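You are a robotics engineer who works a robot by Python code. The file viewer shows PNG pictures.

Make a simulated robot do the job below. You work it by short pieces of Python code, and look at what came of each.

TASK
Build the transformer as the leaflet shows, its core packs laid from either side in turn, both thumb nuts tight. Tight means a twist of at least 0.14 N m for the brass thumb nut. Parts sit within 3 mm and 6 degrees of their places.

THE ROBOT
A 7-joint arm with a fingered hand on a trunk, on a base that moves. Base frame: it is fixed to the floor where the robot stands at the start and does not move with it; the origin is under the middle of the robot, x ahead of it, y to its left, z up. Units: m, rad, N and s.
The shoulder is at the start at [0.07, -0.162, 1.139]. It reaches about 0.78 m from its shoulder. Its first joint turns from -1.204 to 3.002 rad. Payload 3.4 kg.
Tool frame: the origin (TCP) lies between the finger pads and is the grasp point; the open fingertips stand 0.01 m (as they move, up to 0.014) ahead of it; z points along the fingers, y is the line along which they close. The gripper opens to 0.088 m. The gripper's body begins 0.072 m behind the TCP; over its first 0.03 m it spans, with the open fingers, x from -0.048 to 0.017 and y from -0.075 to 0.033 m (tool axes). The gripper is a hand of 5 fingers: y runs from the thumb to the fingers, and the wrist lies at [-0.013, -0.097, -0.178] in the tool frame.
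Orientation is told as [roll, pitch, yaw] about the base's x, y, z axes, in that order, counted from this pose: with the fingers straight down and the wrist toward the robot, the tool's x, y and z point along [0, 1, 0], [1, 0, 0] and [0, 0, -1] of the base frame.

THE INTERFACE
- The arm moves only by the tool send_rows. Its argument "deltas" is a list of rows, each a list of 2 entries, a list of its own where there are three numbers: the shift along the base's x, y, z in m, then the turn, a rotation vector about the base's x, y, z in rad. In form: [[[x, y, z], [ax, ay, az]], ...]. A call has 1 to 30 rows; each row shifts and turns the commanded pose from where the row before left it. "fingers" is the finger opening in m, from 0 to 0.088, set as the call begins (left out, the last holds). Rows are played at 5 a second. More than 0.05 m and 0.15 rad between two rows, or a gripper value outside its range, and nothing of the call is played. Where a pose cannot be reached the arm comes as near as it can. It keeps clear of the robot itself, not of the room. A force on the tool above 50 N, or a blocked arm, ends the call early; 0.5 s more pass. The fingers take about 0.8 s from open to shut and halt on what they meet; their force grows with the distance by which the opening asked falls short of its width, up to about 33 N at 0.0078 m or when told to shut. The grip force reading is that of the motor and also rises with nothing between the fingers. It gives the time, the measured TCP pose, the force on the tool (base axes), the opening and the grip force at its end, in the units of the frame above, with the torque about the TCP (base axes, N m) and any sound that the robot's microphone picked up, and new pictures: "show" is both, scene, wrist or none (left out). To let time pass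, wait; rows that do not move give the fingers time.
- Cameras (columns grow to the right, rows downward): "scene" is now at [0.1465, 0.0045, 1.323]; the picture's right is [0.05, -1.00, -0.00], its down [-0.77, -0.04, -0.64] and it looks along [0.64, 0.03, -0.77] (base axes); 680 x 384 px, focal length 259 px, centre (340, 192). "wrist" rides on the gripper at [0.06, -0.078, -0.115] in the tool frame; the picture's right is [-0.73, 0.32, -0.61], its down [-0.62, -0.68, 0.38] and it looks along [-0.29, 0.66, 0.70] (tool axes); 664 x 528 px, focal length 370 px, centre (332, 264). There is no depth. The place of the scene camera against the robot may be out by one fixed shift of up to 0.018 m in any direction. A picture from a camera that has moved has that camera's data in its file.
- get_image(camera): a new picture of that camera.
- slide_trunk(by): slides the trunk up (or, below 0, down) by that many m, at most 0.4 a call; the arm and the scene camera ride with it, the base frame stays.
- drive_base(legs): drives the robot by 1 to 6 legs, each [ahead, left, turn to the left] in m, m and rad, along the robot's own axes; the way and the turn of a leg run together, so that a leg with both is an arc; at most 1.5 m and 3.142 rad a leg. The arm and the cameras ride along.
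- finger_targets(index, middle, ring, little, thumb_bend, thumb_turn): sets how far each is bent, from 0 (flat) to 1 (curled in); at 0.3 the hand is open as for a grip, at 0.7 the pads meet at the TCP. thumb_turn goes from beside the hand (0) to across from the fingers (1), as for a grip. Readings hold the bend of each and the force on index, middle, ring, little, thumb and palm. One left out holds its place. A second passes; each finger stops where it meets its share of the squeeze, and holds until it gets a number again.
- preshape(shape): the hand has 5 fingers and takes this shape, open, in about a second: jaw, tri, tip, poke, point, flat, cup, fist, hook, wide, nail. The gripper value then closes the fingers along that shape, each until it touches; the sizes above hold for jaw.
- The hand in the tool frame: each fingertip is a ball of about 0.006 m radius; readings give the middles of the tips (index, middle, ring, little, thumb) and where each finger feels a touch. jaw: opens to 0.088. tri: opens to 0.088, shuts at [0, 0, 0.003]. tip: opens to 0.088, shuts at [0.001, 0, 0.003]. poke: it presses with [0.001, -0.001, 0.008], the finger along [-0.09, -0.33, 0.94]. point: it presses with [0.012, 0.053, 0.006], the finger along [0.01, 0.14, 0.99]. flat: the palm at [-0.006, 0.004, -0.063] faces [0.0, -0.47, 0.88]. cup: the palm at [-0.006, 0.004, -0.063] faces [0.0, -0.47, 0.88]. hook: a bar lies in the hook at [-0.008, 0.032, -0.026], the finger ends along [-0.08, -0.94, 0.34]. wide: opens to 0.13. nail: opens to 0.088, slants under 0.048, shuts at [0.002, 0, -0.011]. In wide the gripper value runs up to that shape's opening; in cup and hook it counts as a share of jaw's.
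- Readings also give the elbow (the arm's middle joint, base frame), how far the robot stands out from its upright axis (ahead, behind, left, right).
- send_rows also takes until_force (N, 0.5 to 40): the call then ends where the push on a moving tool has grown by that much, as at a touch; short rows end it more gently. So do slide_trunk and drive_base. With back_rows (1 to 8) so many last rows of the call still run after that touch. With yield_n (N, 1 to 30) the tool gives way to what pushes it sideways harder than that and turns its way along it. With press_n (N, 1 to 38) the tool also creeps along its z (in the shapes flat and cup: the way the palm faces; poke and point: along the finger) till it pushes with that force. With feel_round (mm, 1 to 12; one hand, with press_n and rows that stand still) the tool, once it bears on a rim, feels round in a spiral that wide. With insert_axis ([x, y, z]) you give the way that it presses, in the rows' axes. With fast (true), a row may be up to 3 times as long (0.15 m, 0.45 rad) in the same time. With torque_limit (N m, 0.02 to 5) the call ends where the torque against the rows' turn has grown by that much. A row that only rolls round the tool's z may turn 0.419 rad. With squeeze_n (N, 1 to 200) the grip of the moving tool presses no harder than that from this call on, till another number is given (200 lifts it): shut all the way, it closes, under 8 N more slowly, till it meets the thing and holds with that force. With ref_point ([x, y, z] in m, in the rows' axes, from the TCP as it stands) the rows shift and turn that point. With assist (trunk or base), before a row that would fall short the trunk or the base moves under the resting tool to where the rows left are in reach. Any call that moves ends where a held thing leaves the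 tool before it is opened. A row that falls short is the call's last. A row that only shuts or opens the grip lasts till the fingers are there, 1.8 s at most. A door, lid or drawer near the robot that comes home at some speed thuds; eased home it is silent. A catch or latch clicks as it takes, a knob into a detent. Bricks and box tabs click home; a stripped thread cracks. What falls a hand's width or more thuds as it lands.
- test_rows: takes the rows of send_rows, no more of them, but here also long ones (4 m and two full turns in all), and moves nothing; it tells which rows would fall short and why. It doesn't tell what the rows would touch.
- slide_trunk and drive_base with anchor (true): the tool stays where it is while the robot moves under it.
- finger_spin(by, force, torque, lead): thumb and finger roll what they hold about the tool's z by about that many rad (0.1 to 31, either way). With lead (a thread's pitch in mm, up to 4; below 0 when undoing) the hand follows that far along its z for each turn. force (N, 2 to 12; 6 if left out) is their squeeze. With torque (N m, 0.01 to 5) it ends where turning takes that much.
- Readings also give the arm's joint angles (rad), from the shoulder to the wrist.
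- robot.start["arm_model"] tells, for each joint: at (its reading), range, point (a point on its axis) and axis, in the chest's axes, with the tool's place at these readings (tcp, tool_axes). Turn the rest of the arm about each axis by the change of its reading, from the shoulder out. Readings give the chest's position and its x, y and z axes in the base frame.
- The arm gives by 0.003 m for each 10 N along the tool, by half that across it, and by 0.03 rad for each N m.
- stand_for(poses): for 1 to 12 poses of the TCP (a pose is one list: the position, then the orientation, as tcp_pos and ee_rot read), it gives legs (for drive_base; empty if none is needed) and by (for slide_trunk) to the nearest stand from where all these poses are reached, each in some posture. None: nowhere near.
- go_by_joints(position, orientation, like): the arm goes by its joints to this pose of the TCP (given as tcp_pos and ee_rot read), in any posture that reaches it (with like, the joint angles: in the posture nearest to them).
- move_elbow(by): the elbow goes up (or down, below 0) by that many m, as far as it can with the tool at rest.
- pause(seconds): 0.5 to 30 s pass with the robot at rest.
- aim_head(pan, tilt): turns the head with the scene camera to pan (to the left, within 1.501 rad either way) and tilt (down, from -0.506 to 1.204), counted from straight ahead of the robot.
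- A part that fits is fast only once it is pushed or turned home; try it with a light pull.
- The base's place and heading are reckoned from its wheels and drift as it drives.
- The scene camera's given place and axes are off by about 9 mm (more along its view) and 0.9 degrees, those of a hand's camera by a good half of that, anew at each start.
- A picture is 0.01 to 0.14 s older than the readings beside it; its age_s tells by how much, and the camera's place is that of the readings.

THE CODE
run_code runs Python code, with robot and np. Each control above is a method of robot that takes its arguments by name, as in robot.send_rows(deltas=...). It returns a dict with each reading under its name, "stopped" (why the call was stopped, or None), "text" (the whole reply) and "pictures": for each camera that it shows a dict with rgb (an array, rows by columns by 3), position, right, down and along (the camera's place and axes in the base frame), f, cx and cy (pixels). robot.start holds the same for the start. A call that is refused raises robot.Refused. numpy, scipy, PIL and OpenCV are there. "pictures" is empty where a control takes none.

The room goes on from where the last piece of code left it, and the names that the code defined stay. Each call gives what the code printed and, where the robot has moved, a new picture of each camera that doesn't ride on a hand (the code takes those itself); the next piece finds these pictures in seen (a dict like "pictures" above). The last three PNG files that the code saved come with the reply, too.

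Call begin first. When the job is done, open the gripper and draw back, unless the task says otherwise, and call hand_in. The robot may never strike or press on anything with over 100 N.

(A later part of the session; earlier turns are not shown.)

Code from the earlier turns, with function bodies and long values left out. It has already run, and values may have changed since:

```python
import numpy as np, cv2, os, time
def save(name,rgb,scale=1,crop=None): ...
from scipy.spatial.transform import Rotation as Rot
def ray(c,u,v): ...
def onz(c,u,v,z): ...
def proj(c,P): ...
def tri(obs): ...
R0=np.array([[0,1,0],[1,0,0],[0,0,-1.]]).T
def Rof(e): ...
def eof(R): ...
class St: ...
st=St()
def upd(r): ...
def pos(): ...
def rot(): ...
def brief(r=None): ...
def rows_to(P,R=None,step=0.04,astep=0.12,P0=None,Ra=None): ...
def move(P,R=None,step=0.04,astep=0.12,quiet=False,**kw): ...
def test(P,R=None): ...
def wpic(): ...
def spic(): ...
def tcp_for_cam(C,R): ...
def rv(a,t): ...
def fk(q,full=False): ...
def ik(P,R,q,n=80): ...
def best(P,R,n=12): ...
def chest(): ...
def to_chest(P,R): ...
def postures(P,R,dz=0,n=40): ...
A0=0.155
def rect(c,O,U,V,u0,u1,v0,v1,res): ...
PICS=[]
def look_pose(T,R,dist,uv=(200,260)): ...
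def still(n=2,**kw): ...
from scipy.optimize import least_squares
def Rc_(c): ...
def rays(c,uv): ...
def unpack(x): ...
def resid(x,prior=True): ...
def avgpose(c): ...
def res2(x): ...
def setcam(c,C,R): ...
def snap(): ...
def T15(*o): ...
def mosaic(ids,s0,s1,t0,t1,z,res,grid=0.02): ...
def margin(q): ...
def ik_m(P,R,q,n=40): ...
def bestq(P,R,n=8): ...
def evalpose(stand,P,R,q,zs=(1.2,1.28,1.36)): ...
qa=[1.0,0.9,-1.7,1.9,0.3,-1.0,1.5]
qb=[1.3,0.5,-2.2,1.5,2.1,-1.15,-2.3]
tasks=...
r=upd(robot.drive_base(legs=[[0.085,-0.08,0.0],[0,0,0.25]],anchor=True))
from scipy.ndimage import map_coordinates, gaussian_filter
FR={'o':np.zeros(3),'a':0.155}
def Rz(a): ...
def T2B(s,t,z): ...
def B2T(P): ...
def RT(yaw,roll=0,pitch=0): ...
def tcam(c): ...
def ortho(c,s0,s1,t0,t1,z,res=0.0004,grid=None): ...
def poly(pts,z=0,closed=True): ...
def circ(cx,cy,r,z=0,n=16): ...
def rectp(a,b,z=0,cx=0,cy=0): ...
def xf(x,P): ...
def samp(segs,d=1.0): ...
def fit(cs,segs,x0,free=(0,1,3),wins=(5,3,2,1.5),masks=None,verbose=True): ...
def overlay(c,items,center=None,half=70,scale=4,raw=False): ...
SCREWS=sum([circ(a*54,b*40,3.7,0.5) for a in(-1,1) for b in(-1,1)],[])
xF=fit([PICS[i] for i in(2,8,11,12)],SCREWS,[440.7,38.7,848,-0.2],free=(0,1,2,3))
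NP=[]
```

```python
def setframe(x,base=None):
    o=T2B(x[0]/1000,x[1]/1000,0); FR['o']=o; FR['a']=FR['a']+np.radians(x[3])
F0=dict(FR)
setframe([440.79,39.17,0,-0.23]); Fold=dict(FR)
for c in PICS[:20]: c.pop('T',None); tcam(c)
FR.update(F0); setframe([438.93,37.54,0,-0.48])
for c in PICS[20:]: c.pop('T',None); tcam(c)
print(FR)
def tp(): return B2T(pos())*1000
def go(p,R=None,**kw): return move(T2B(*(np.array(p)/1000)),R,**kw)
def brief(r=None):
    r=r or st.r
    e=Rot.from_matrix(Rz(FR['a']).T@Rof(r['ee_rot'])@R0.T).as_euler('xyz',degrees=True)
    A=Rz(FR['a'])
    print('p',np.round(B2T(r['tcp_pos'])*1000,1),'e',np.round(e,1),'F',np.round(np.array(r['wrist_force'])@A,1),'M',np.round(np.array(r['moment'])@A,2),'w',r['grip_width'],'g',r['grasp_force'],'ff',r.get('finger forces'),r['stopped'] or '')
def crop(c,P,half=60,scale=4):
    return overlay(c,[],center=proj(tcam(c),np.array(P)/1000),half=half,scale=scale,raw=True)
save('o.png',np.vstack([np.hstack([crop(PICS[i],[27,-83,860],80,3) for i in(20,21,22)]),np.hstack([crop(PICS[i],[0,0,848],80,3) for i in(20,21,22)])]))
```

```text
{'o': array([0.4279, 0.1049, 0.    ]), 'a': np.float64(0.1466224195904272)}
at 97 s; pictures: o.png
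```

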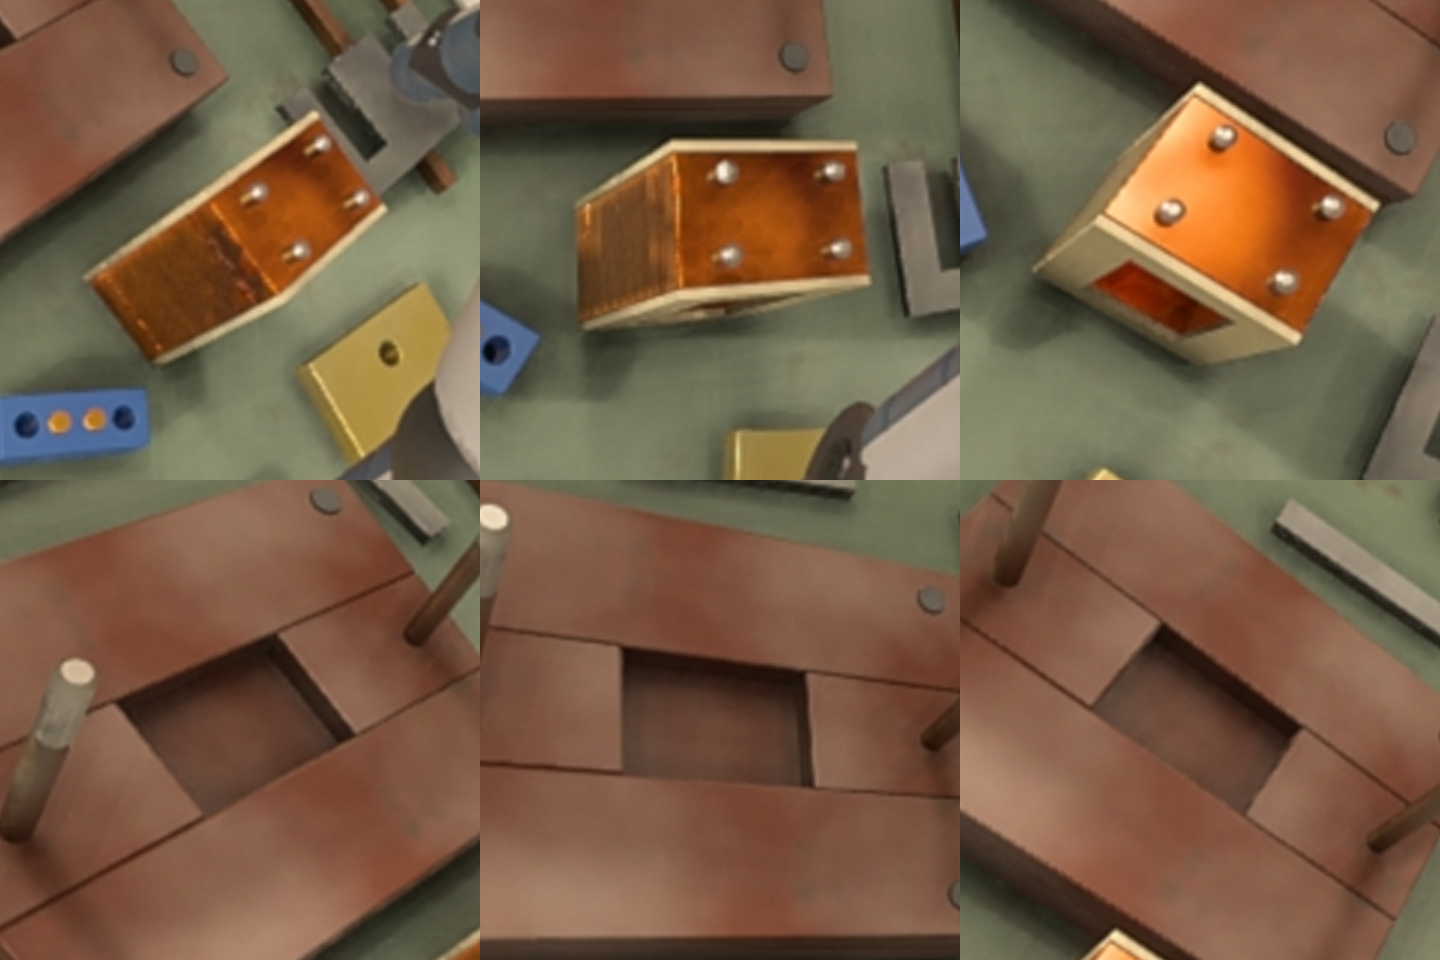

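```python
def uvc(c,P,x,y,half,scale):
    ce=proj(tcam(c),np.array(P)/1000); return (tcam(c),ce[0]-half+x/scale,ce[1]-half+y/scale)
def TC(P,obs,half=80,scale=3,name=''):
    X,r=tri([uvc(PICS[i],P,x%(2*half*scale),y%(2*half*scale),half,scale) for i,x,y in obs]); print(name,np.round(X*1000,1),r); return X*1000
Pc=[27,-83,860];Pp=[0,0,848]
TC(Pp,[(20,117,703),(21,622,647),(22,1160,622)],name='pocket NL')
TC(Pp,[(20,276,633),(21,806,672),(22,1301,726)],name='pocket FL')
TC(Pp,[(20,356,736),(21,814,787),(22,1246,816)],name='pocket FR')
TC(Pp,[(20,203,817),(21,622,772),(22,1091,708)],name='pocket NR')
TC(Pp,[(20,265,653),(21,795,692)],name='pocket bottom FL')
TC(Pp,[(21,625,668),(22,1157,645)],name='pocket bottom NL')
TC(Pp,[(20,77,672),(21,494,517)],name='post top')
TC(Pc,[(20,317,111),(21,856,143),(22,1380,205)],name='coil FL')
TC(Pc,[(20,387,208),(21,870,283),(22,1299,346)],name='coil FR')
TC(Pc,[(20,286,302),(21,680,303),(22,1097,226)],name='coil NR')
TC(Pc,[(20,206,193),(21,672,141),(22,1199,83)],name='coil NL')
TC(Pc,[(20,160,364),(21,584,329),(22,1034,269)],name='coil bottom NR')
TC(Pc,[(20,84,277),(21,577,206)],name='coil bottom NL')
for o in ([(20,258,191),(21,727,171),(22,1224,136)],[(20,321,145),(21,834,171),(22,1331,207)],[(20,360,199),(21,840,247),(22,1285,281)],[(20,299,249),(21,730,255),(22,1170,211)]): TC(Pc,o,name='pin')
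```

```text
pocket NL [-19.9  13.4 850.4] [[-0.0, -0.3], [0.1, 0.0], [-0.3, 0.1]]
pocket FL [ 19.3  13.8 850. ] [[0.0, -0.1], [-0.0, -0.1], [-0.1, 0.1]]
pocket FR [ 20.  -14.7 848.9] [[-0.2, -0.7], [0.5, 0.1], [-1.0, 0.2]]
pocket NR [-19.9 -14.3 848.4] [[-0.1, -0.8], [0.4, 0.0], [-1.0, 0.2]]
pocket bottom FL [ 20.5  14.1 838.7] [[-0.0, 0.2], [0.1, -0.2]]
pocket bottom NL [-17.7  13.1 842.1] [[0.2, -0.3], [-0.3, 0.2]]
post top [-49.5  -0.4 911.7] [[0.1, -0.3], [-0.2, 0.2]]
coil FL [ 46.6 -69.2 887.2] [[-0.2, -0.4], [0.7, -0.1], [-1.0, 0.2]]
coil FR [ 46.3 -97.  886.4] [[-0.2, -0.2], [0.5, -0.1], [-0.8, 0.2]]
coil NR [  7.9 -96.3 887. ] [[-0.2, -0.2], [0.8, -0.8], [-1.4, 0.5]]
coil NL [  8.  -68.1 888.4] [[-0.3, -0.6], [0.6, 0.2], [-1.0, 0.1]]
coil bottom NR [  7.3 -95.8 830.6] [[-0.0, -0.2], [-0.0, 0.1], [-0.1, 0.0]]
coil bottom NL [  9.  -68.3 824.6] [[-0.0, 0.1], [0.1, -0.1]]
pin [ 16.3 -74.6 891.5] [[-0.0, -0.3], [0.1, 0.1], [-0.3, 0.1]]
pin [ 38.2 -75.5 891.2] [[0.0, -0.6], [-0.1, 0.1], [-0.6, 0.3]]
pin [ 37.5 -90.2 891.3] [[-0.0, -0.8], [-0.0, 0.3], [-0.7, 0.3]]
pin [ 15.8 -89.5 891.1] [[-0.0, -0.1], [0.2, -0.2], [-0.5, 0.2]]
at 97 s; pictures: none, as the robot has not moved
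```

```python
D=np.radians
def rel(d,rv=(0,0,0),n=None,step=0.02,quiet=False,tail=0,**kw):
    A=Rz(FR['a']); d=A@np.array(d)/1000; rv=A@D(np.array(rv,float))
    n=n or int(max(1,np.ceil(np.linalg.norm(d)/step),np.ceil(np.linalg.norm(rv)/0.1)))
    r=upd(robot.send_rows(deltas=[[(d/n).tolist(),(rv/n).tolist()]]*n+[[[0,0,0],[0,0,0]]]*tail,**kw))
    if not quiet: brief()
    return r
def tips(): 
    return B2T(pos()+np.array(st.r['fingertips'])@rot().T)*1000
go([27.1,-82.5,960],RT(D(-2.2)),fingers=0.056)
print(st.r['joint angles'])
go([27.1,-82.5,905],RT(D(-2.2)))
still(); c=snap()
COILTOP=rectp(38.4,28.2)
xc=fit([c],COILTOP,[27.1,-82.5,886.5,-2.2])
print(tips()[[0,1,4]])
save('o.png',overlay(c,[(COILTOP,xc)],half=150,scale=3))
```

```text
p [ 26.9 -83.4 959.8] e [ 0.1  0.1 -2.3] F [ 0.4 -0.3 -0.6] M [ 0.02  0.02 -0.02] w 0.0557 g 0.0 ff [0.0, 0.1, 0.1, 0.0, 0.0, 0.0] 
[-0.016, 1.569, -0.874, 2.246, 0.072, -0.848, 1.745]
p [ 28.7 -82.5 905. ] e [ 0.1  0.1 -2.3] F [ 0.3 -0.   0.3] M [-0.02  0.01 -0.01] w 0.0557 g 0.1 ff [0.0, 0.1, 0.0, 0.0, 0.1, 0.1] 
fit [ 27.25 -80.96 886.5   -7.91   0.     0.  ] med 0.53 n 73 / 124
[[ 63.2914 -77.3987 902.1446]
 [ 61.7551 -90.846  900.9196]
 [ -5.8253 -81.4624 901.4688]]
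at 103 s; pictures: scene, o.png
```

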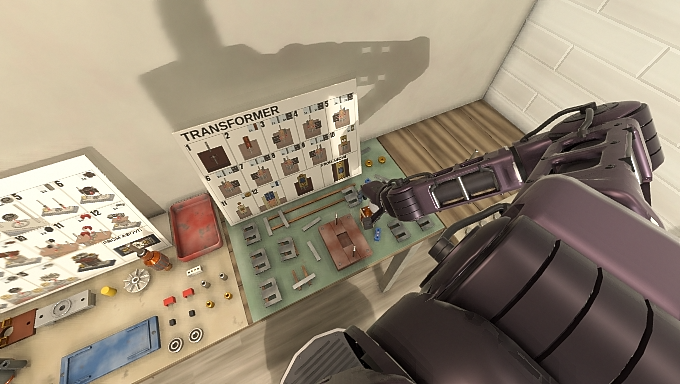

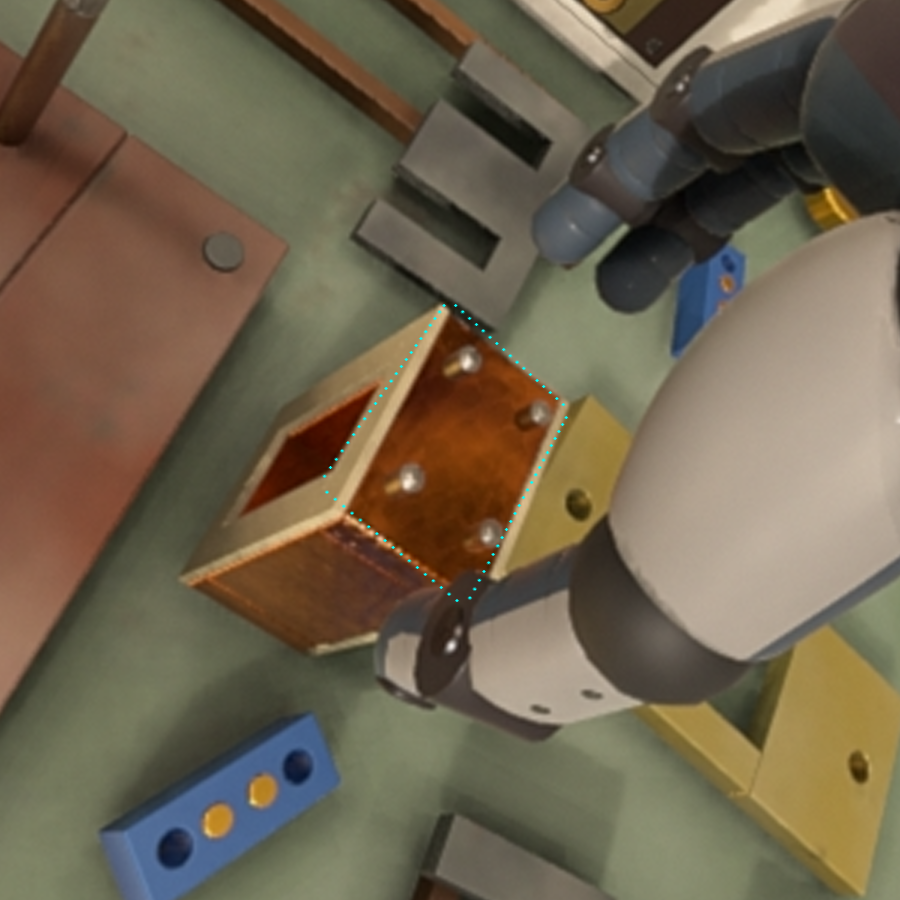

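```python
def onplane(c,u,v,x,axis,val):
    c=tcam(c) if 'raw' in c else c
    x=np.r_[x,[0]*(6-len(x))]; R=Rot.from_euler('xyz',[x[4],x[5],x[3]],degrees=True).as_matrix()
    o,d=ray(c,u,v); o=R.T@(o*1000-x[:3]); d=R.T@d; return o+d*(val-o[axis])/d[axis]
ce=proj(tcam(c),xf(xc,np.array([a for a,b in COILTOP]))).mean(0)
x0=[27.1,-82.5,886.5,-2.2]
for n,(a,b) in dict(tf=(445,305),tn=(330,508),bn=(181,578),ttf=(381,385),ttn=(322,474),tbn=(243,515),tbf=(288,440)).items():
    print(n,onplane(c,ce[0]-150+a/3,ce[1]-150+b/3,x0,1,14.1).round(1))
for n,(a,b) in dict(cl=(450,311),cn=(344,511),fr=(569,402),cr=(558,399)).items():
    print(n,onplane(c,ce[0]-150+a/3,ce[1]-150+b/3,x0,2,0).round(1))
for i in (1,8,3,22):
    pass
save('o.png',np.hstack([crop(PICS[i],[27,-83,858],50,5) for i in(1,8,3)]))
```

```text
tf [18.1 14.1  1.5]
tn [-19.1  14.1  -0.7]
bn [-19.8  14.1 -57.8]
ttf [ 5.3 14.1 -8.1]
ttn [-10.3  14.1 -12.6]
tbn [-10.6  14.1 -42.5]
tbf [  5.1  14.1 -42.5]
cl [18.9 12.4  0. ]
cn [-18.7  12.3   0. ]
fr [ 19.1 -13.7   0. ]
cr [ 18.2 -11.6   0. ]
at 103 s; pictures: o.png
```

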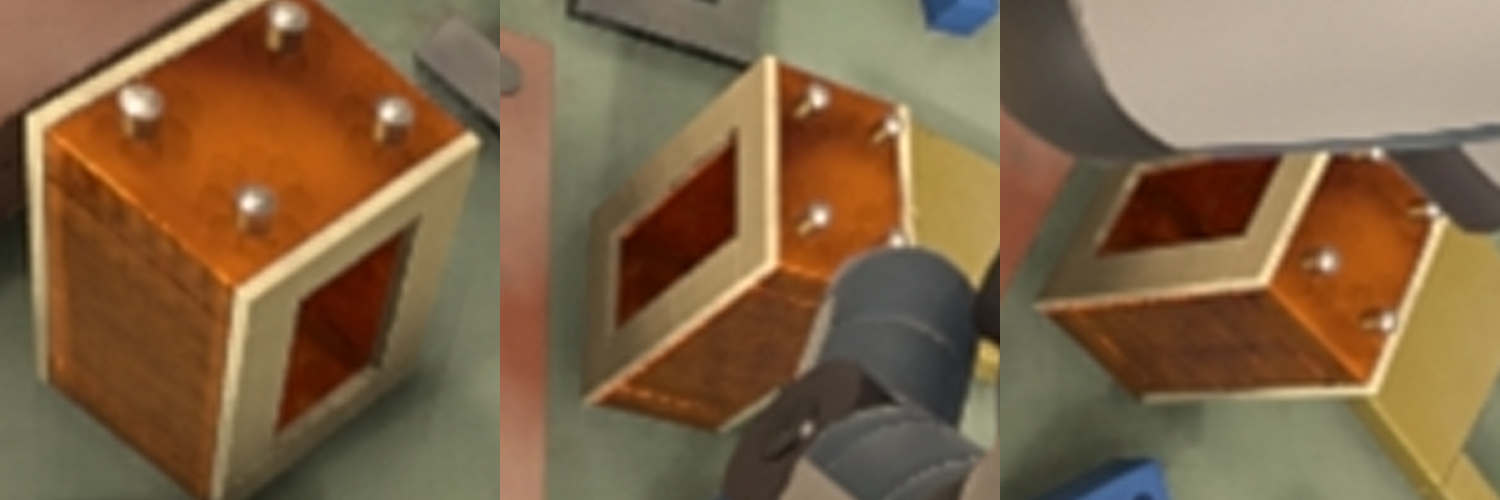

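```python
go([27.0,-82.4,881],RT(D(-2.2)),until_force=4)
still(1,fingers=0.0,squeeze_n=15); still(2); brief(); print(tips()[[0,1,4]])
rel([0,0,8],n=2,tail=1)
rel([0,0,40],tail=2)
c=snap(); print(tips()[[0,1,4]])
save('o.png',crop(c,tp()+[0,0,-15],150,3))
```

```text
p [ 25.9 -81.4 881.5] e [ 0.1 -0.3 -1.8] F [ 0.3  1.1 -0.6] M [0.   0.01 0.  ] w 0.0557 g 0.1 ff [0.1, 0.0, 0.0, 0.0, 0.1, 0.1] 
p [ 25.9 -81.3 881.1] e [ 0.1 -0.3 -1.8] F [ 0.7 -0.2 -0.7] M [ 0.02 -0.04  0.  ] w 0.0319 g 15.6 ff [6.6, 8.1, 0.1, 0.0, 14.3, 0.0] 
[[ 48.4459 -75.2158 878.5475]
 [ 47.7876 -89.8013 878.0171]
 [  2.94   -80.9805 878.5612]]
p [ 25.9 -81.7 889.1] e [ 0.1 -0.4 -1.9] F [ 0.1  1.2 -1.5] M [-0.01 -0.01 -0.01] w 0.0313 g 15.7 ff [6.2, 8.4, 0.1, 0.0, 14.6, 0.1] 
p [ 25.6 -83.  931. ] e [ 0.1 -0.4 -1.9] F [-0.3  0.5 -2.1] M [0.01 0.03 0.02] w 0.0313 g 15.3 ff [6.2, 8.4, 0.1, 0.0, 14.6, 0.0] 
[[ 48.03   -76.401  927.5701]
 [ 47.4349 -91.4904 927.9392]
 [  2.5858 -82.9246 928.4377]]
at 109 s; pictures: scene, o.png
```

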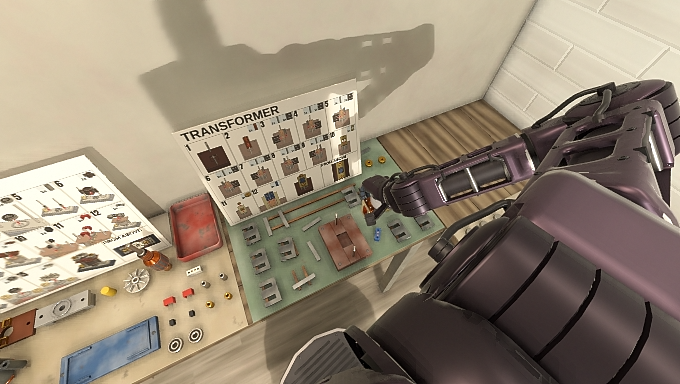

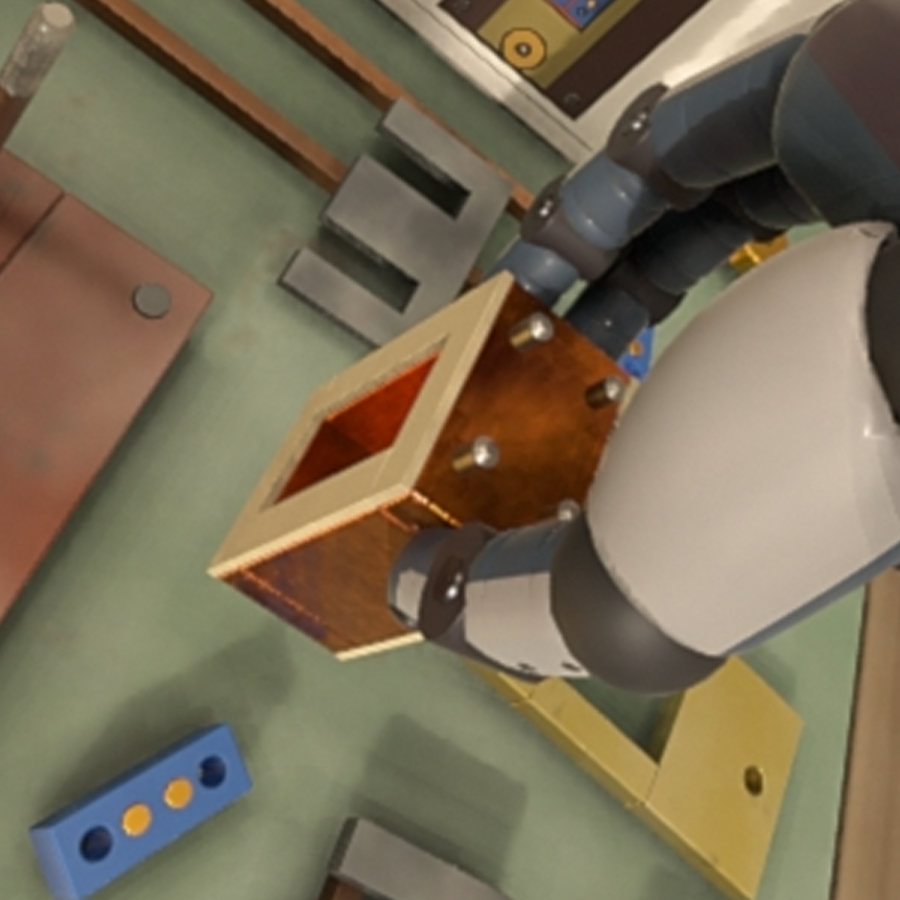

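```python
def seg(a,b): return [(np.array(a,float),np.array(b,float))]
def coilmodel(H=59,a=19,b=14,f=2):
    return (seg((-a,b-f,0),(a,b-f,0))+seg((-a,b-f,0),(-a,b-f,-H))+seg((-a,b,0),(-a,b,-H))*0+seg((a,b,0),(a,b,-H))+seg((-a,b,-H),(a,b,-H))+seg((-a,b,-H),(-a,-b,-H))+seg((-a,-b,-H+0),(-a,-b,-H+15))+seg((a,b,0),(a,-b,0))+seg((-a,b-f,0),(-a,0,0))*0+seg((-10.6,b,-12),(-10.6,b,-48))+seg((-10,b,-10),(10,b,-10)))
for H in(58,59,60,61):
    xc=fit([c],coilmodel(H),[27,-83.5,936,-2.2],free=(0,1,2,3)); x6=fit([c],coilmodel(H),xc,free=range(6),wins=(2,1.5))
xc=fit([c],coilmodel(59),[27,-83.5,936,-2.2],free=(0,1,2,3))
print(B2T(c['tp'])*1000)
save('o.png',overlay(c,[(coilmodel(59),xc)],half=110,scale=4))
```

```text
fit [ 27.24 -86.06 932.14  -0.38   0.     0.  ] med 0.19 n 253 / 301
fit [ 26.4  -85.57 932.9   -0.62  -0.49  -0.84] med 0.21 n 266 / 301
fit [ 27.22 -86.04 932.15  -0.37   0.     0.  ] med 0.16 n 252 / 303
fit [ 26.26 -85.5  933.    -0.61  -0.7   -1.2 ] med 0.24 n 257 / 303
fit [ 24.05 -84.17 936.17  -1.81   0.     0.  ] med 0.2 n 302 / 305
fit [ 23.71 -84.08 936.46  -1.9    0.07  -0.26] med 0.2 n 302 / 305
fit [ 24.73 -84.58 935.22  -1.54   0.     0.  ] med 0.2 n 305 / 307
fit [ 24.1  -84.32 935.89  -1.73  -0.02  -0.46] med 0.2 n 302 / 307
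fit [ 27.22 -86.04 932.15  -0.37   0.     0.  ] med 0.16 n 252 / 303
[ 25.695  -83.1202 931.1161]
at 109 s; pictures: o.png
```

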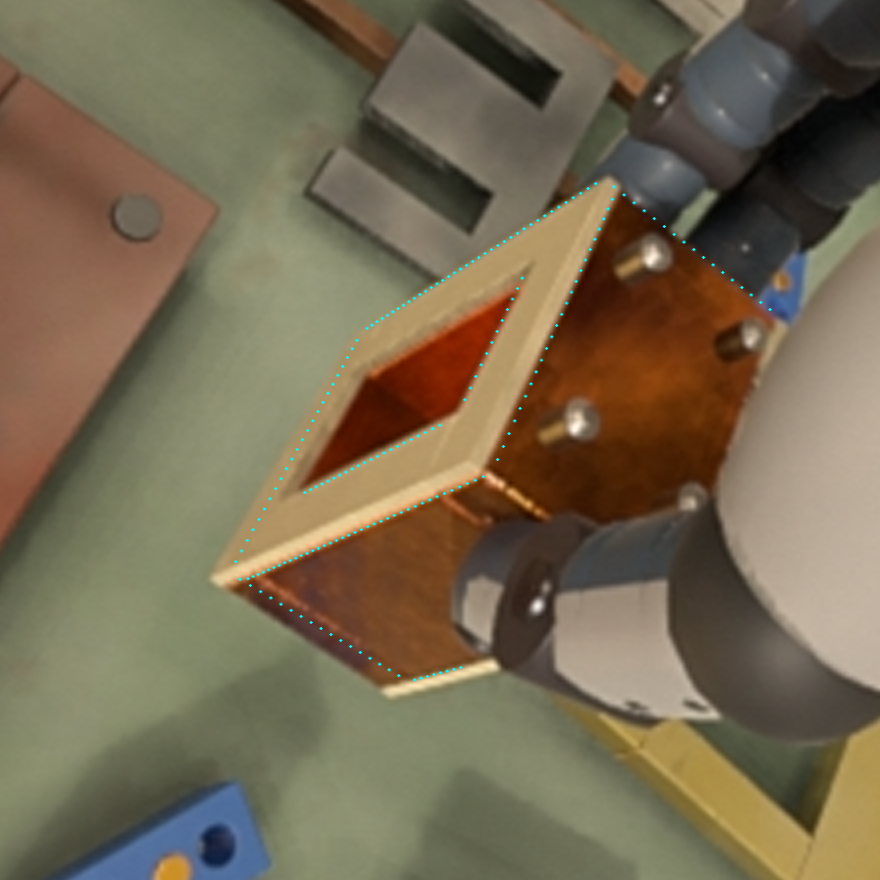

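```python
COIL=coilmodel(60)
print(fit([PICS[23]],COIL,[27,-82.5,886.5,-2.2],free=(0,1,2,3),wins=(7,5,3,2,1.5)))
xc=fit([c],COIL,[24,-84,936.2,-1.8],free=(0,1,2,3))
def x2M(x):
    x=np.r_[x,[0]*(6-len(x))]; M=np.eye(4); M[:3,:3]=Rot.from_euler('xyz',[x[4],x[5],x[3]],degrees=True).as_matrix(); M[:3,3]=x[:3]; return M
def M2x(M):
    e=Rot.from_matrix(M[:3,:3]).as_euler('xyz',degrees=True); return np.r_[M[:3,3],e[2],e[0],e[1]]
def toolM(c=None):
    M=np.eye(4)
    if c is None: M[:3,:3]=Rz(FR['a']).T@rot(); M[:3,3]=tp()
    else: M[:3,:3]=Rz(FR['a']).T@c['tR']; M[:3,3]=B2T(c['tp'])*1000
    return M
def inhand(c,x): return np.linalg.inv(toolM(c))@x2M(x)
def goobj(G,x,**kw):
    M=x2M(x)@np.linalg.inv(G); return go(M[:3,3],Rz(FR['a'])@M[:3,:3],**kw)
G=inhand(c,xc); print(G)
rel([0,0,20])
goobj(G,[0,0,945,0])
goobj(G,[0,0,916,0],until_force=3); still(); c=snap()
xc=fit([c],COIL,M2x(toolM(c)@G),free=(0,1,2,3)); 
FIX=SCREWS+rectp(130,100)
xf_=fit([c],SCREWS,[0,0,848.6,0])
save('o.png',overlay(c,[(COIL,xc),(SCREWS+rectp(40,29.4),xf_)],half=170,scale=3))
```

```text
fit [ 26.96 -82.42 885.86  -1.18   0.     0.  ] med 0.19 n 297 / 305
[ 26.9557 -82.4231 885.8556  -1.1779   0.       0.    ]
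fit [ 24.02 -84.16 936.21  -1.81   0.     0.  ] med 0.2 n 302 / 305
[[ 0.0004  1.      0.0012 -1.0853]
 [ 1.     -0.0004  0.0068 -1.6062]
 [ 0.0068  0.0012 -1.     -5.1027]
 [ 0.      0.      0.      1.    ]]
p [ 25.2 -82.1 950.7] e [ 0.1 -0.4 -1.8] F [ 0.7 -0.2 -1.9] M [ 0.01  0.02 -0.02] w 0.0313 g 15.5 ff [6.3, 8.4, 0.0, 0.0, 14.5, 0.1] 
p [  2.6   2.  940. ] e [ 0.2 -0.5 -0.1] F [ 0.3  0.4 -1.9] M [0.01 0.03 0.01] w 0.0313 g 15.5 ff [6.1, 8.4, 0.0, 0.0, 14.5, 0.1] 
p [  2.    0.6 909.2] e [-0.2 -0.1 -0.1] F [ 0.8 -0.2 -2.3] M [ 0.01 -0.02 -0.02] w 0.031 g 14.8 ff [6.3, 7.5, 0.1, 0.0, 13.7, 0.0] 
fit [ -2.89   1.57 921.58  -0.78  -0.23   0.32] med 0.38 n 219 / 305
fit [  0.57  -0.14 848.6    0.29   0.     0.  ] med 0.27 n 51 / 64
at 112 s; pictures: scene, o.png
```

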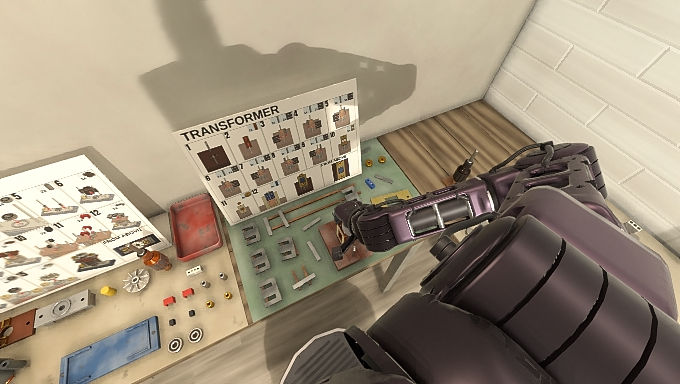

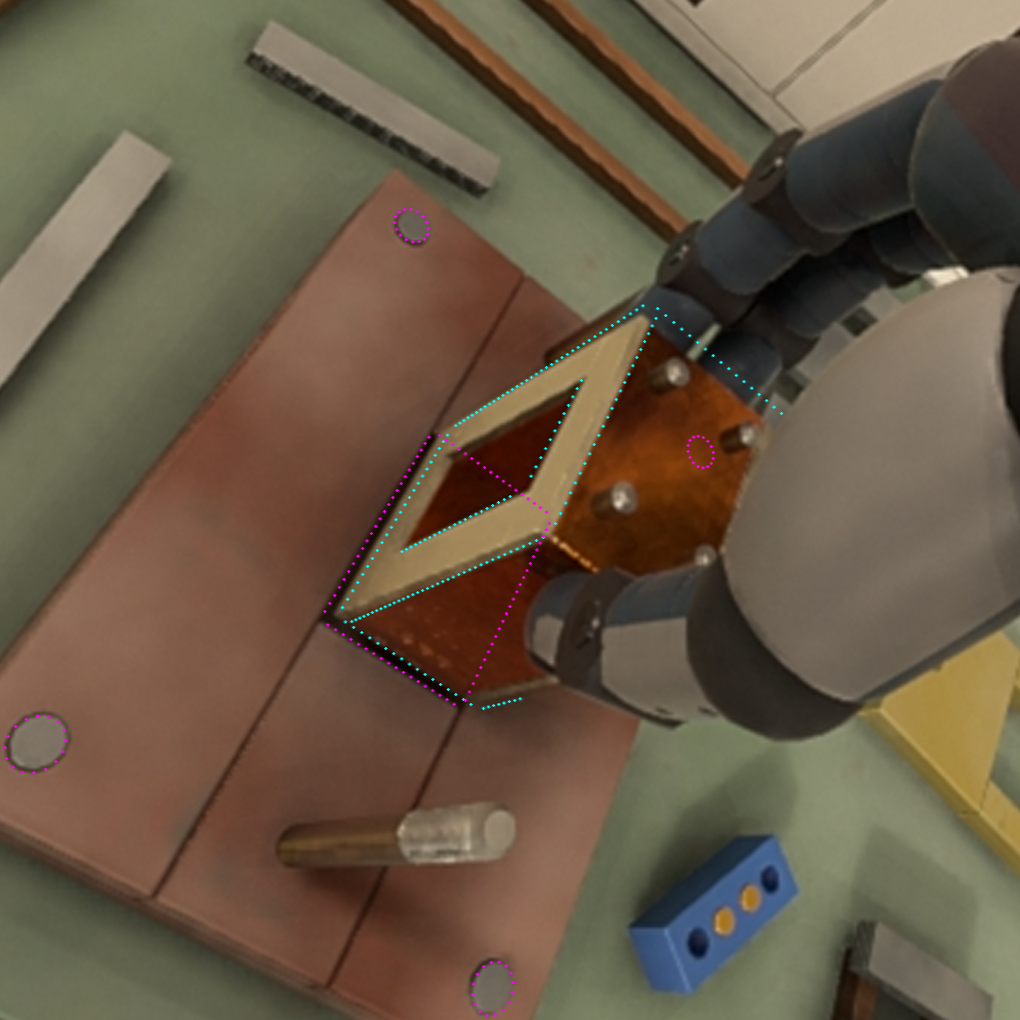

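```python
xp=M2x(toolM(c)@G); print(xp)
xc=fit([c],COIL,xp,free=(0,1,3),wins=(2,1.5))
Mr=np.linalg.inv(x2M([xf_[0],xf_[1],0,xf_[3]]))@x2M(xc); print(M2x(Mr), Mr@[0,0,-60,1])
save('o.png',overlay(c,[(COIL,xp),(rectp(40,29.4),xf_)],half=100,scale=4))
```

```text
[  0.1453  -1.049  914.716   -0.0411  -0.2331   0.3241]
fit [ -0.3   -1.11 914.72  -1.58  -0.23   0.32] med 0.52 n 196 / 305
[ -0.8773  -0.9721 914.716   -1.8688  -0.2331   0.3241] [ -1.2244  -1.205  854.7174   1.    ]
at 112 s; pictures: o.png
```

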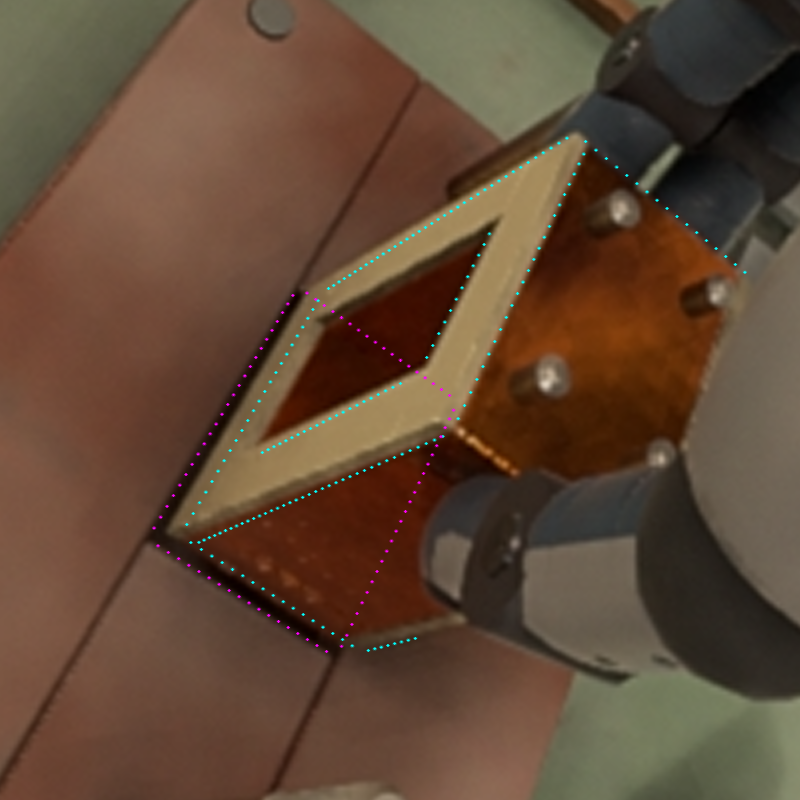

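```python
xc=fit([c],COIL,xp+[0,0,0,0,2.5,0],free=(0,1,3,4,5),wins=(4,3,2,1.5))
Mr=np.linalg.inv(x2M([xf_[0],xf_[1],0,xf_[3]]))@x2M(xc); print(M2x(Mr), Mr@[0,0,-60,1])
save('o.png',overlay(c,[(COIL,xc),(rectp(40,29.4),xf_)],half=100,scale=4))
print(tips(), st.r['text'][-900:])
```

```text
fit [  0.18  -1.04 914.72  -0.04   1.78   1.12] med 0.14 n 303 / 305
[ -0.3942  -0.9027 914.716   -0.3319   1.7798   1.1205] [ -1.5562   0.9676 854.7564   1.    ]
[[ 24.334    7.6969 905.8225]
 [ 24.3098  -7.203  905.8672]
 [ -1.8291 -20.3845 964.555 ]
 [ -3.453  -30.5707 968.2824]
 [-20.8812  -0.2261 906.9561]] .0, 0.4, -1.8]
mean force: [0.36, 0.14, -1.92]
moment: [0.0, -0.02, -0.03]
grip_width: 0.031
grasp_force: 14.3
shape: tri
bend: [0.55, 0.55, 1.0, 1.0, 0.55, 1.0]
finger forces: [6.4, 7.4, 0.0, 0.1, 13.8, 0.0]
fingertips: [[0.0073, 0.0222, 0.0036], [-0.0076, 0.0222, 0.0036], [-0.021, -0.0038, -0.0551], [-0.0312, -0.0054, -0.0588], [-0.0007, -0.023, 0.0024]]
touch: [[0.007, 0.0198, 0.0035], [-0.007, 0.0193, 0.0032], -, -, [-0.0017, -0.0198, 0.0021]]
joint angles: [0.016, 1.204, -0.934, 2.255, -0.049, -1.131, 1.576]
elbow: [0.2858, -0.1513, 1.2008]
joints allow a turn about the tool's z of: [0.175, -0.873]
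trunk travel left (down, up): [-0.818, 0.122]
robot x, y, heading: [0.0327, 0.2215, 0.392]
stands out: [0.369, 0.261, 0.261, 0.515]
chest position: [0.0364, 0.2207, 1.3321]
chest axes: [[0.9242, 0.3818, 0.0], [-0.3818, 0.9242, 0.0022], [0.0009, -0.0021, 1.0]]
head pan, tilt: [-0.7, 1.002]
at 112 s; pictures: o.png
```

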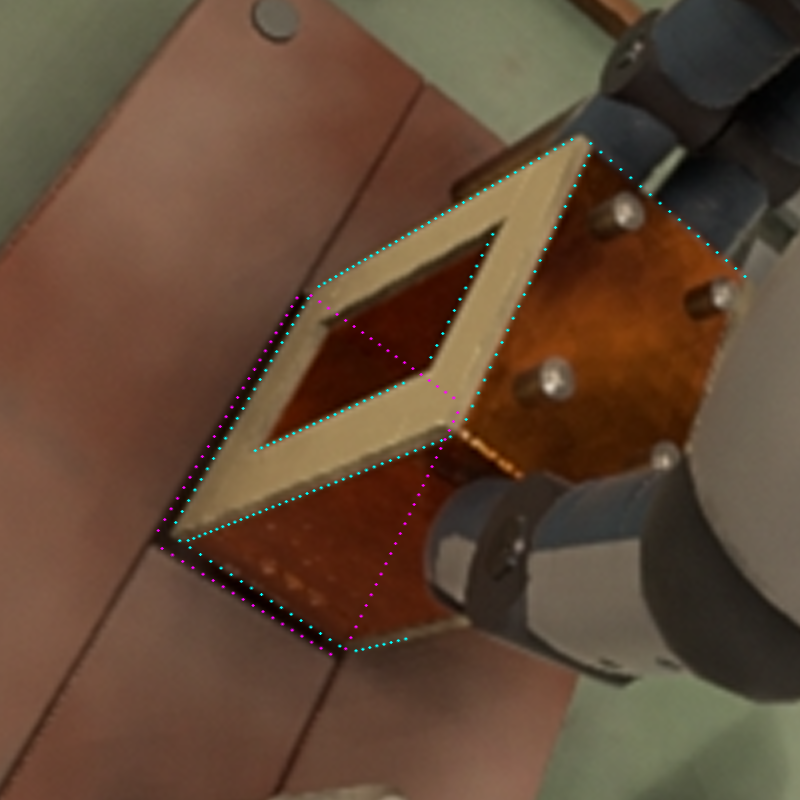

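```python
def relM(Mnow,Mgoal,**kw):
    # move the tool by the rigid motion that takes Mnow to Mgoal (frame: fixture, mm)
    Dm=Mgoal@np.linalg.inv(Mnow); T=toolM(); T2=Dm@T
    return rel(T2[:3,3]-T[:3,3],np.degrees(Rot.from_matrix(Dm[:3,:3]).as_rotvec()),**kw)
relM(Mr,x2M([0,0,911.5,0]),tail=2)
c=snap(); xf_=fit([c],SCREWS,[0,0,848.6,0])
xc=fit([c],COIL,[xf_[0],xf_[1],M2x(toolM(c)@G)[2],xf_[3]],free=(0,1,3,4,5),wins=(4,3,2,1.5))
Mr=np.linalg.inv(x2M([xf_[0],xf_[1],0,xf_[3]]))@x2M(xc); print(M2x(Mr), Mr@[0,0,-60,1])
save('o.png',overlay(c,[(COIL,xc),(rectp(40,29.4),xf_)],half=100,scale=4))
```

```text
p [  0.4   1.1 906.3] e [-1.9 -1.   0.4] F [-0.7  0.9 -1.9] M [-0.   -0.01  0.02] w 0.031 g 14.7 ff [6.5, 7.4, 0.0, 0.1, 14.0, 0.0] 
fit [  0.14  -0.3  848.6    0.17   0.     0.  ] med 0.23 n 51 / 64
fit [ -0.42   0.4  911.78  -2.2    0.19  -0.15] med 0.16 n 298 / 305
[ -0.5583   0.6995 911.7843  -2.3776   0.1925  -0.1481] [ -0.3949   0.8945 851.7849   1.    ]
at 114 s; pictures: scene, o.png
```

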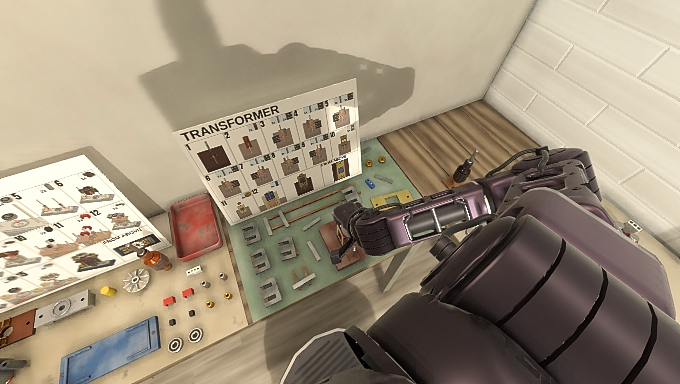

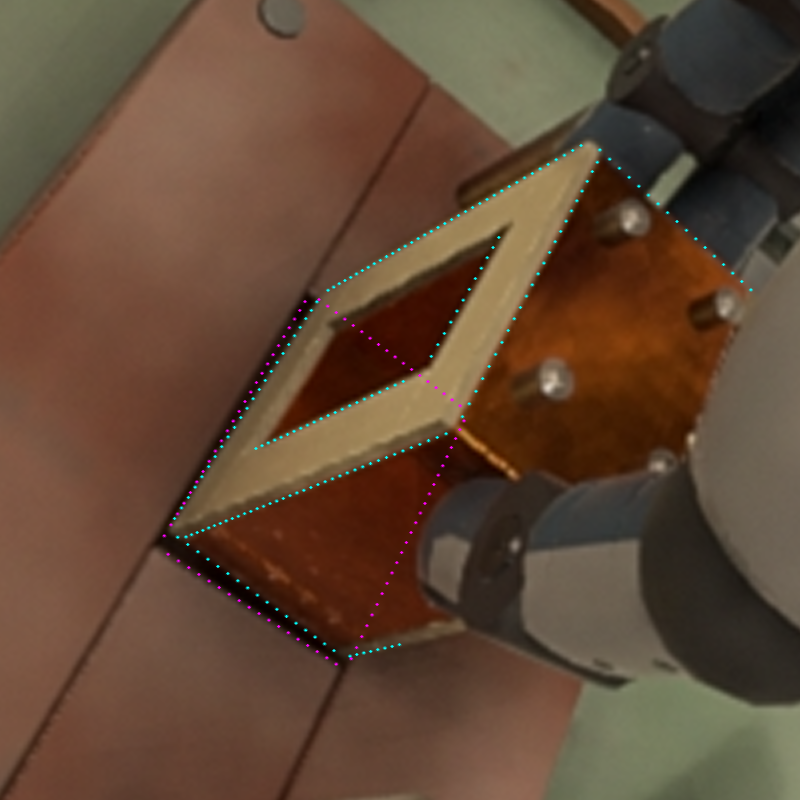

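```python
def fing():
    print('tips',(np.array(st.r['fingertips'])[[0,1,4]]*1000).round(1).tolist(),'touch',[None if a is None or isinstance(a,str) else (np.array(a)*1000).round(1).tolist() for a in st.r.get('touch',[])],'bend',st.r['bend'])
fing()
for k in range(3):
    still(5); c=snap(); fing()
    xc=fit([c],COIL,np.r_[xc[:2],M2x(toolM(c)@G)[2],xc[3:]],free=(0,1,3,4,5),wins=(4,3,2,1.5),verbose=False); print(M2x(np.diag([1,-1,-1,1.])@inhand(c,xc)),xc)
```

```text
tips [[8.2, 22.6, 2.3], [-7.5, 20.9, 4.1], [1.1, -24.3, 2.6]] touch [[7.1, 19.0, 3.3], [-8.4, 17.3, 3.9], None, None, [1.3, -19.8, 3.6]] bend [0.55, 0.55, 1.0, 1.0, 0.55, 1.0]
tips [[6.7, 22.2, 3.4], [-7.5, 20.9, 4.1], [-0.3, -23.9, 2.4]] touch [[7.5, 18.5, 2.9], [-7.7, 19.4, 4.5], None, None, [-0.1, -20.1, 2.7]] bend [0.55, 0.55, 1.0, 1.0, 0.55, 1.0]
[ -0.9335   1.8164   5.1116 -91.5483   1.9185   1.1036] [ -0.4788   0.4551 911.8701  -1.3263   0.0622   0.0016]
tips [[6.7, 22.2, 3.4], [-7.0, 22.0, 4.6], [-2.6, -22.2, 2.1]] touch [[6.9, 18.7, 2.8], [-7.1, 18.7, 4.5], None, None, [-2.1, -19.6, 2.0]] bend [0.55, 0.55, 1.0, 1.0, 0.59, 1.0]
[ -1.26     1.7331   5.0993 -89.3681   2.0089   1.1489] [ -0.3871   0.1275 911.8759   0.8521   0.1102   0.1154]
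tips [[6.7, 22.2, 3.4], [-7.0, 22.0, 4.6], [-1.0, -23.7, 3.5]] touch [[7.3, 18.4, 3.1], [-6.6, 19.2, 3.3], None, None, [-1.0, -19.9, 2.4]] bend [0.55, 0.55, 1.0, 1.0, 0.57, 1.0]
[ -1.0116   2.1237   5.1146 -89.1299   2.0762   0.6622] [ -0.7804   0.3779 911.8728   1.1073   0.1744  -0.3618]
at 117 s; pictures: scene
```

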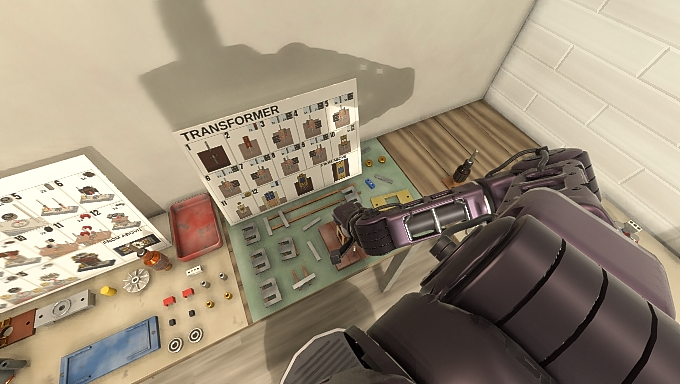

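```python
def watch(n,rows=3,**kw):
    global xc,c
    for k in range(n):
        still(rows,**kw); kw={}; c=snap()
        xc=fit([c],COIL,np.r_[xc[:2],M2x(toolM(c)@G)[2],xc[3:]],free=(0,1,3,4,5),wins=(4,3,2,1.5),verbose=False)
        print(st.r['time'],M2x(np.array([[0,1,0,0],[1,0,0,0],[0,0,-1,0],[0,0,0,1.]])@inhand(c,xc)).round(2),st.r['grasp_force'],st.r['fingertips'][4],st.r['bend'])
watch(8)
print('more squeeze')
watch(8,squeeze_n=24)
```

```text
117.9 [-2.17 -0.88  5.12  0.5   2.08  0.64] 15.5 [-0.001, -0.0237, 0.0035] [0.55, 0.55, 1.0, 1.0, 0.56, 1.0]
118.8 [-2.48  0.2   5.16 -2.52  1.57  0.49] 15.2 [0.001, -0.0235, 0.0029] [0.55, 0.56, 1.0, 1.0, 0.55, 1.0]
119.5 [-2.42 -0.47  5.14 -1.69  1.95  0.47] 15.2 [0.001, -0.0235, 0.0029] [0.55, 0.55, 1.0, 1.0, 0.55, 1.0]
120.2 [-2.41 -0.48  5.14 -1.69  1.99  0.53] 15.0 [0.001, -0.0235, 0.0029] [0.55, 0.55, 1.0, 1.0, 0.55, 1.0]
121.0 [-2.32 -0.53  5.13 -1.43  2.02  0.65] 14.6 [-0.0003, -0.0234, 0.0031] [0.55, 0.55, 1.0, 1.0, 0.55, 1.0]
121.7 [-2.12 -0.7   5.12 -0.23  2.83  2.14] 14.9 [-0.0003, -0.0234, 0.0031] [0.55, 0.55, 1.0, 1.0, 0.55, 1.0]
122.4 [-2.1  -0.7   5.12 -0.19  2.8   2.17] 15.0 [-0.0003, -0.0234, 0.0031] [0.55, 0.55, 1.0, 1.0, 0.55, 1.0]
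123.1 [-2.1  -0.58  5.13 -0.49  2.64  2.17] 15.1 [-0.0003, -0.0234, 0.0031] [0.55, 0.55, 1.0, 1.0, 0.55, 1.0]
more squeeze
123.9 [-1.88 -0.56  5.13 -1.67  1.63  0.78] 23.7 [0.0, -0.023, 0.0035] [0.55, 0.55, 1.0, 1.0, 0.55, 1.0]
124.5 [-1.87 -0.54  5.13 -1.85  1.27  0.82] 23.7 [0.0, -0.023, 0.0035] [0.55, 0.55, 1.0, 1.0, 0.55, 1.0]
125.2 [-1.87 -0.57  5.12 -1.81  1.27  0.81] 24.3 [0.0, -0.023, 0.0035] [0.55, 0.55, 1.0, 1.0, 0.55, 1.0]
125.9 [-1.86 -1.28  5.1  -0.05  1.19  1.04] 24.1 [-0.0008, -0.0225, 0.0024] [0.55, 0.55, 1.0, 1.0, 0.57, 1.0]
126.6 [-1.56 -1.23  5.1  -0.42  1.63  2.78] 24.2 [-0.0008, -0.0225, 0.0024] [0.55, 0.55, 1.0, 1.0, 0.57, 1.0]
127.3 [-2.1  -0.74  5.12 -1.41  1.25  0.83] 24.0 [-0.0002, -0.023, 0.0034] [0.55, 0.56, 1.0, 1.0, 0.55, 1.0]
128.0 [-2.1  -0.62  5.13 -1.67  1.27  1.18] 24.7 [-0.0002, -0.023, 0.0034] [0.55, 0.56, 1.0, 1.0, 0.55, 1.0]
128.7 [-2.19 -0.65  5.13 -1.62  1.25  0.77] 24.4 [-0.0002, -0.023, 0.0034] [0.55, 0.56, 1.0, 1.0, 0.55, 1.0]
at 129 s; pictures: scene
```

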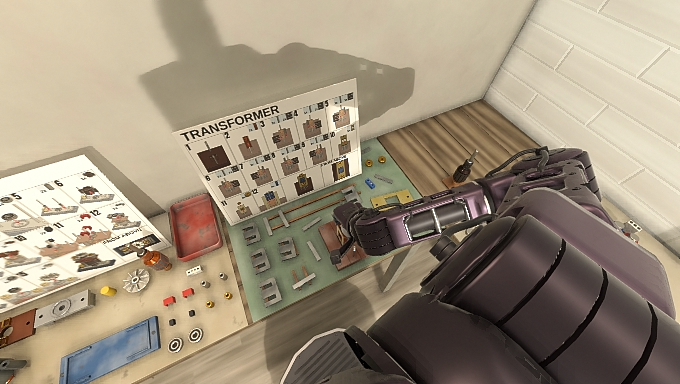

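```python
xf_=fit([c],SCREWS,[0,0,848.6,0])
Mr=np.linalg.inv(x2M([xf_[0],xf_[1],0,xf_[3]]))@x2M(xc); print(M2x(Mr), Mr@[0,0,-60,1])
relM(Mr,x2M([0,0,911,0]),tail=1)
rel([0,0,-14],n=7,until_force=4,tail=0)
c=snap(); xf_=fit([c],SCREWS,[0,0,848.6,0])
xc=fit([c],COIL,[xf_[0],xf_[1],M2x(toolM(c)@G)[2],xf_[3]],free=(0,1,3,4,5),wins=(4,3,2,1.5))
save('o.png',overlay(c,[(COIL,xc),(rectp(40,29.4),xf_)],half=100,scale=4))
```

```text
fit [  0.18  -0.32 848.6    0.1    0.     0.  ] med 0.22 n 50 / 64
[ -1.0295   1.0586 911.8719  -1.4949  -0.6033  -0.336 ] [ -0.6942   0.4179 851.8763   1.    ]
p [  2.   -1.6 905.4] e [-1.  -0.9  1.9] F [-0.5  0.3 -1.1] M [-0.02 -0.03 -0.02] w 0.0264 g 23.8 ff [12.1, 12.8, 0.0, 0.0, 25.0, 0.0] 
p [  2.1  -1.5 905.4] e [-1.  -0.9  1.9] F [-0.5 -0.1 -1.2] M [-0.01  0.02  0.  ] w 0.0263 g 23.6 ff [12.5, 12.2, 0.0, 0.0, 25.1, 0.0] stopped in row 3: the force on the tool changed by as much as was asked; the commanded pose now lies on the row's line, as far along as the tool got
fit [  0.32  -0.27 848.6    0.58   0.     0.  ] med 0.28 n 55 / 64
fit [  1.71  -1.94 911.09  -0.56   0.69   1.26] med 0.21 n 249 / 305
at 130 s; pictures: scene, o.png
```

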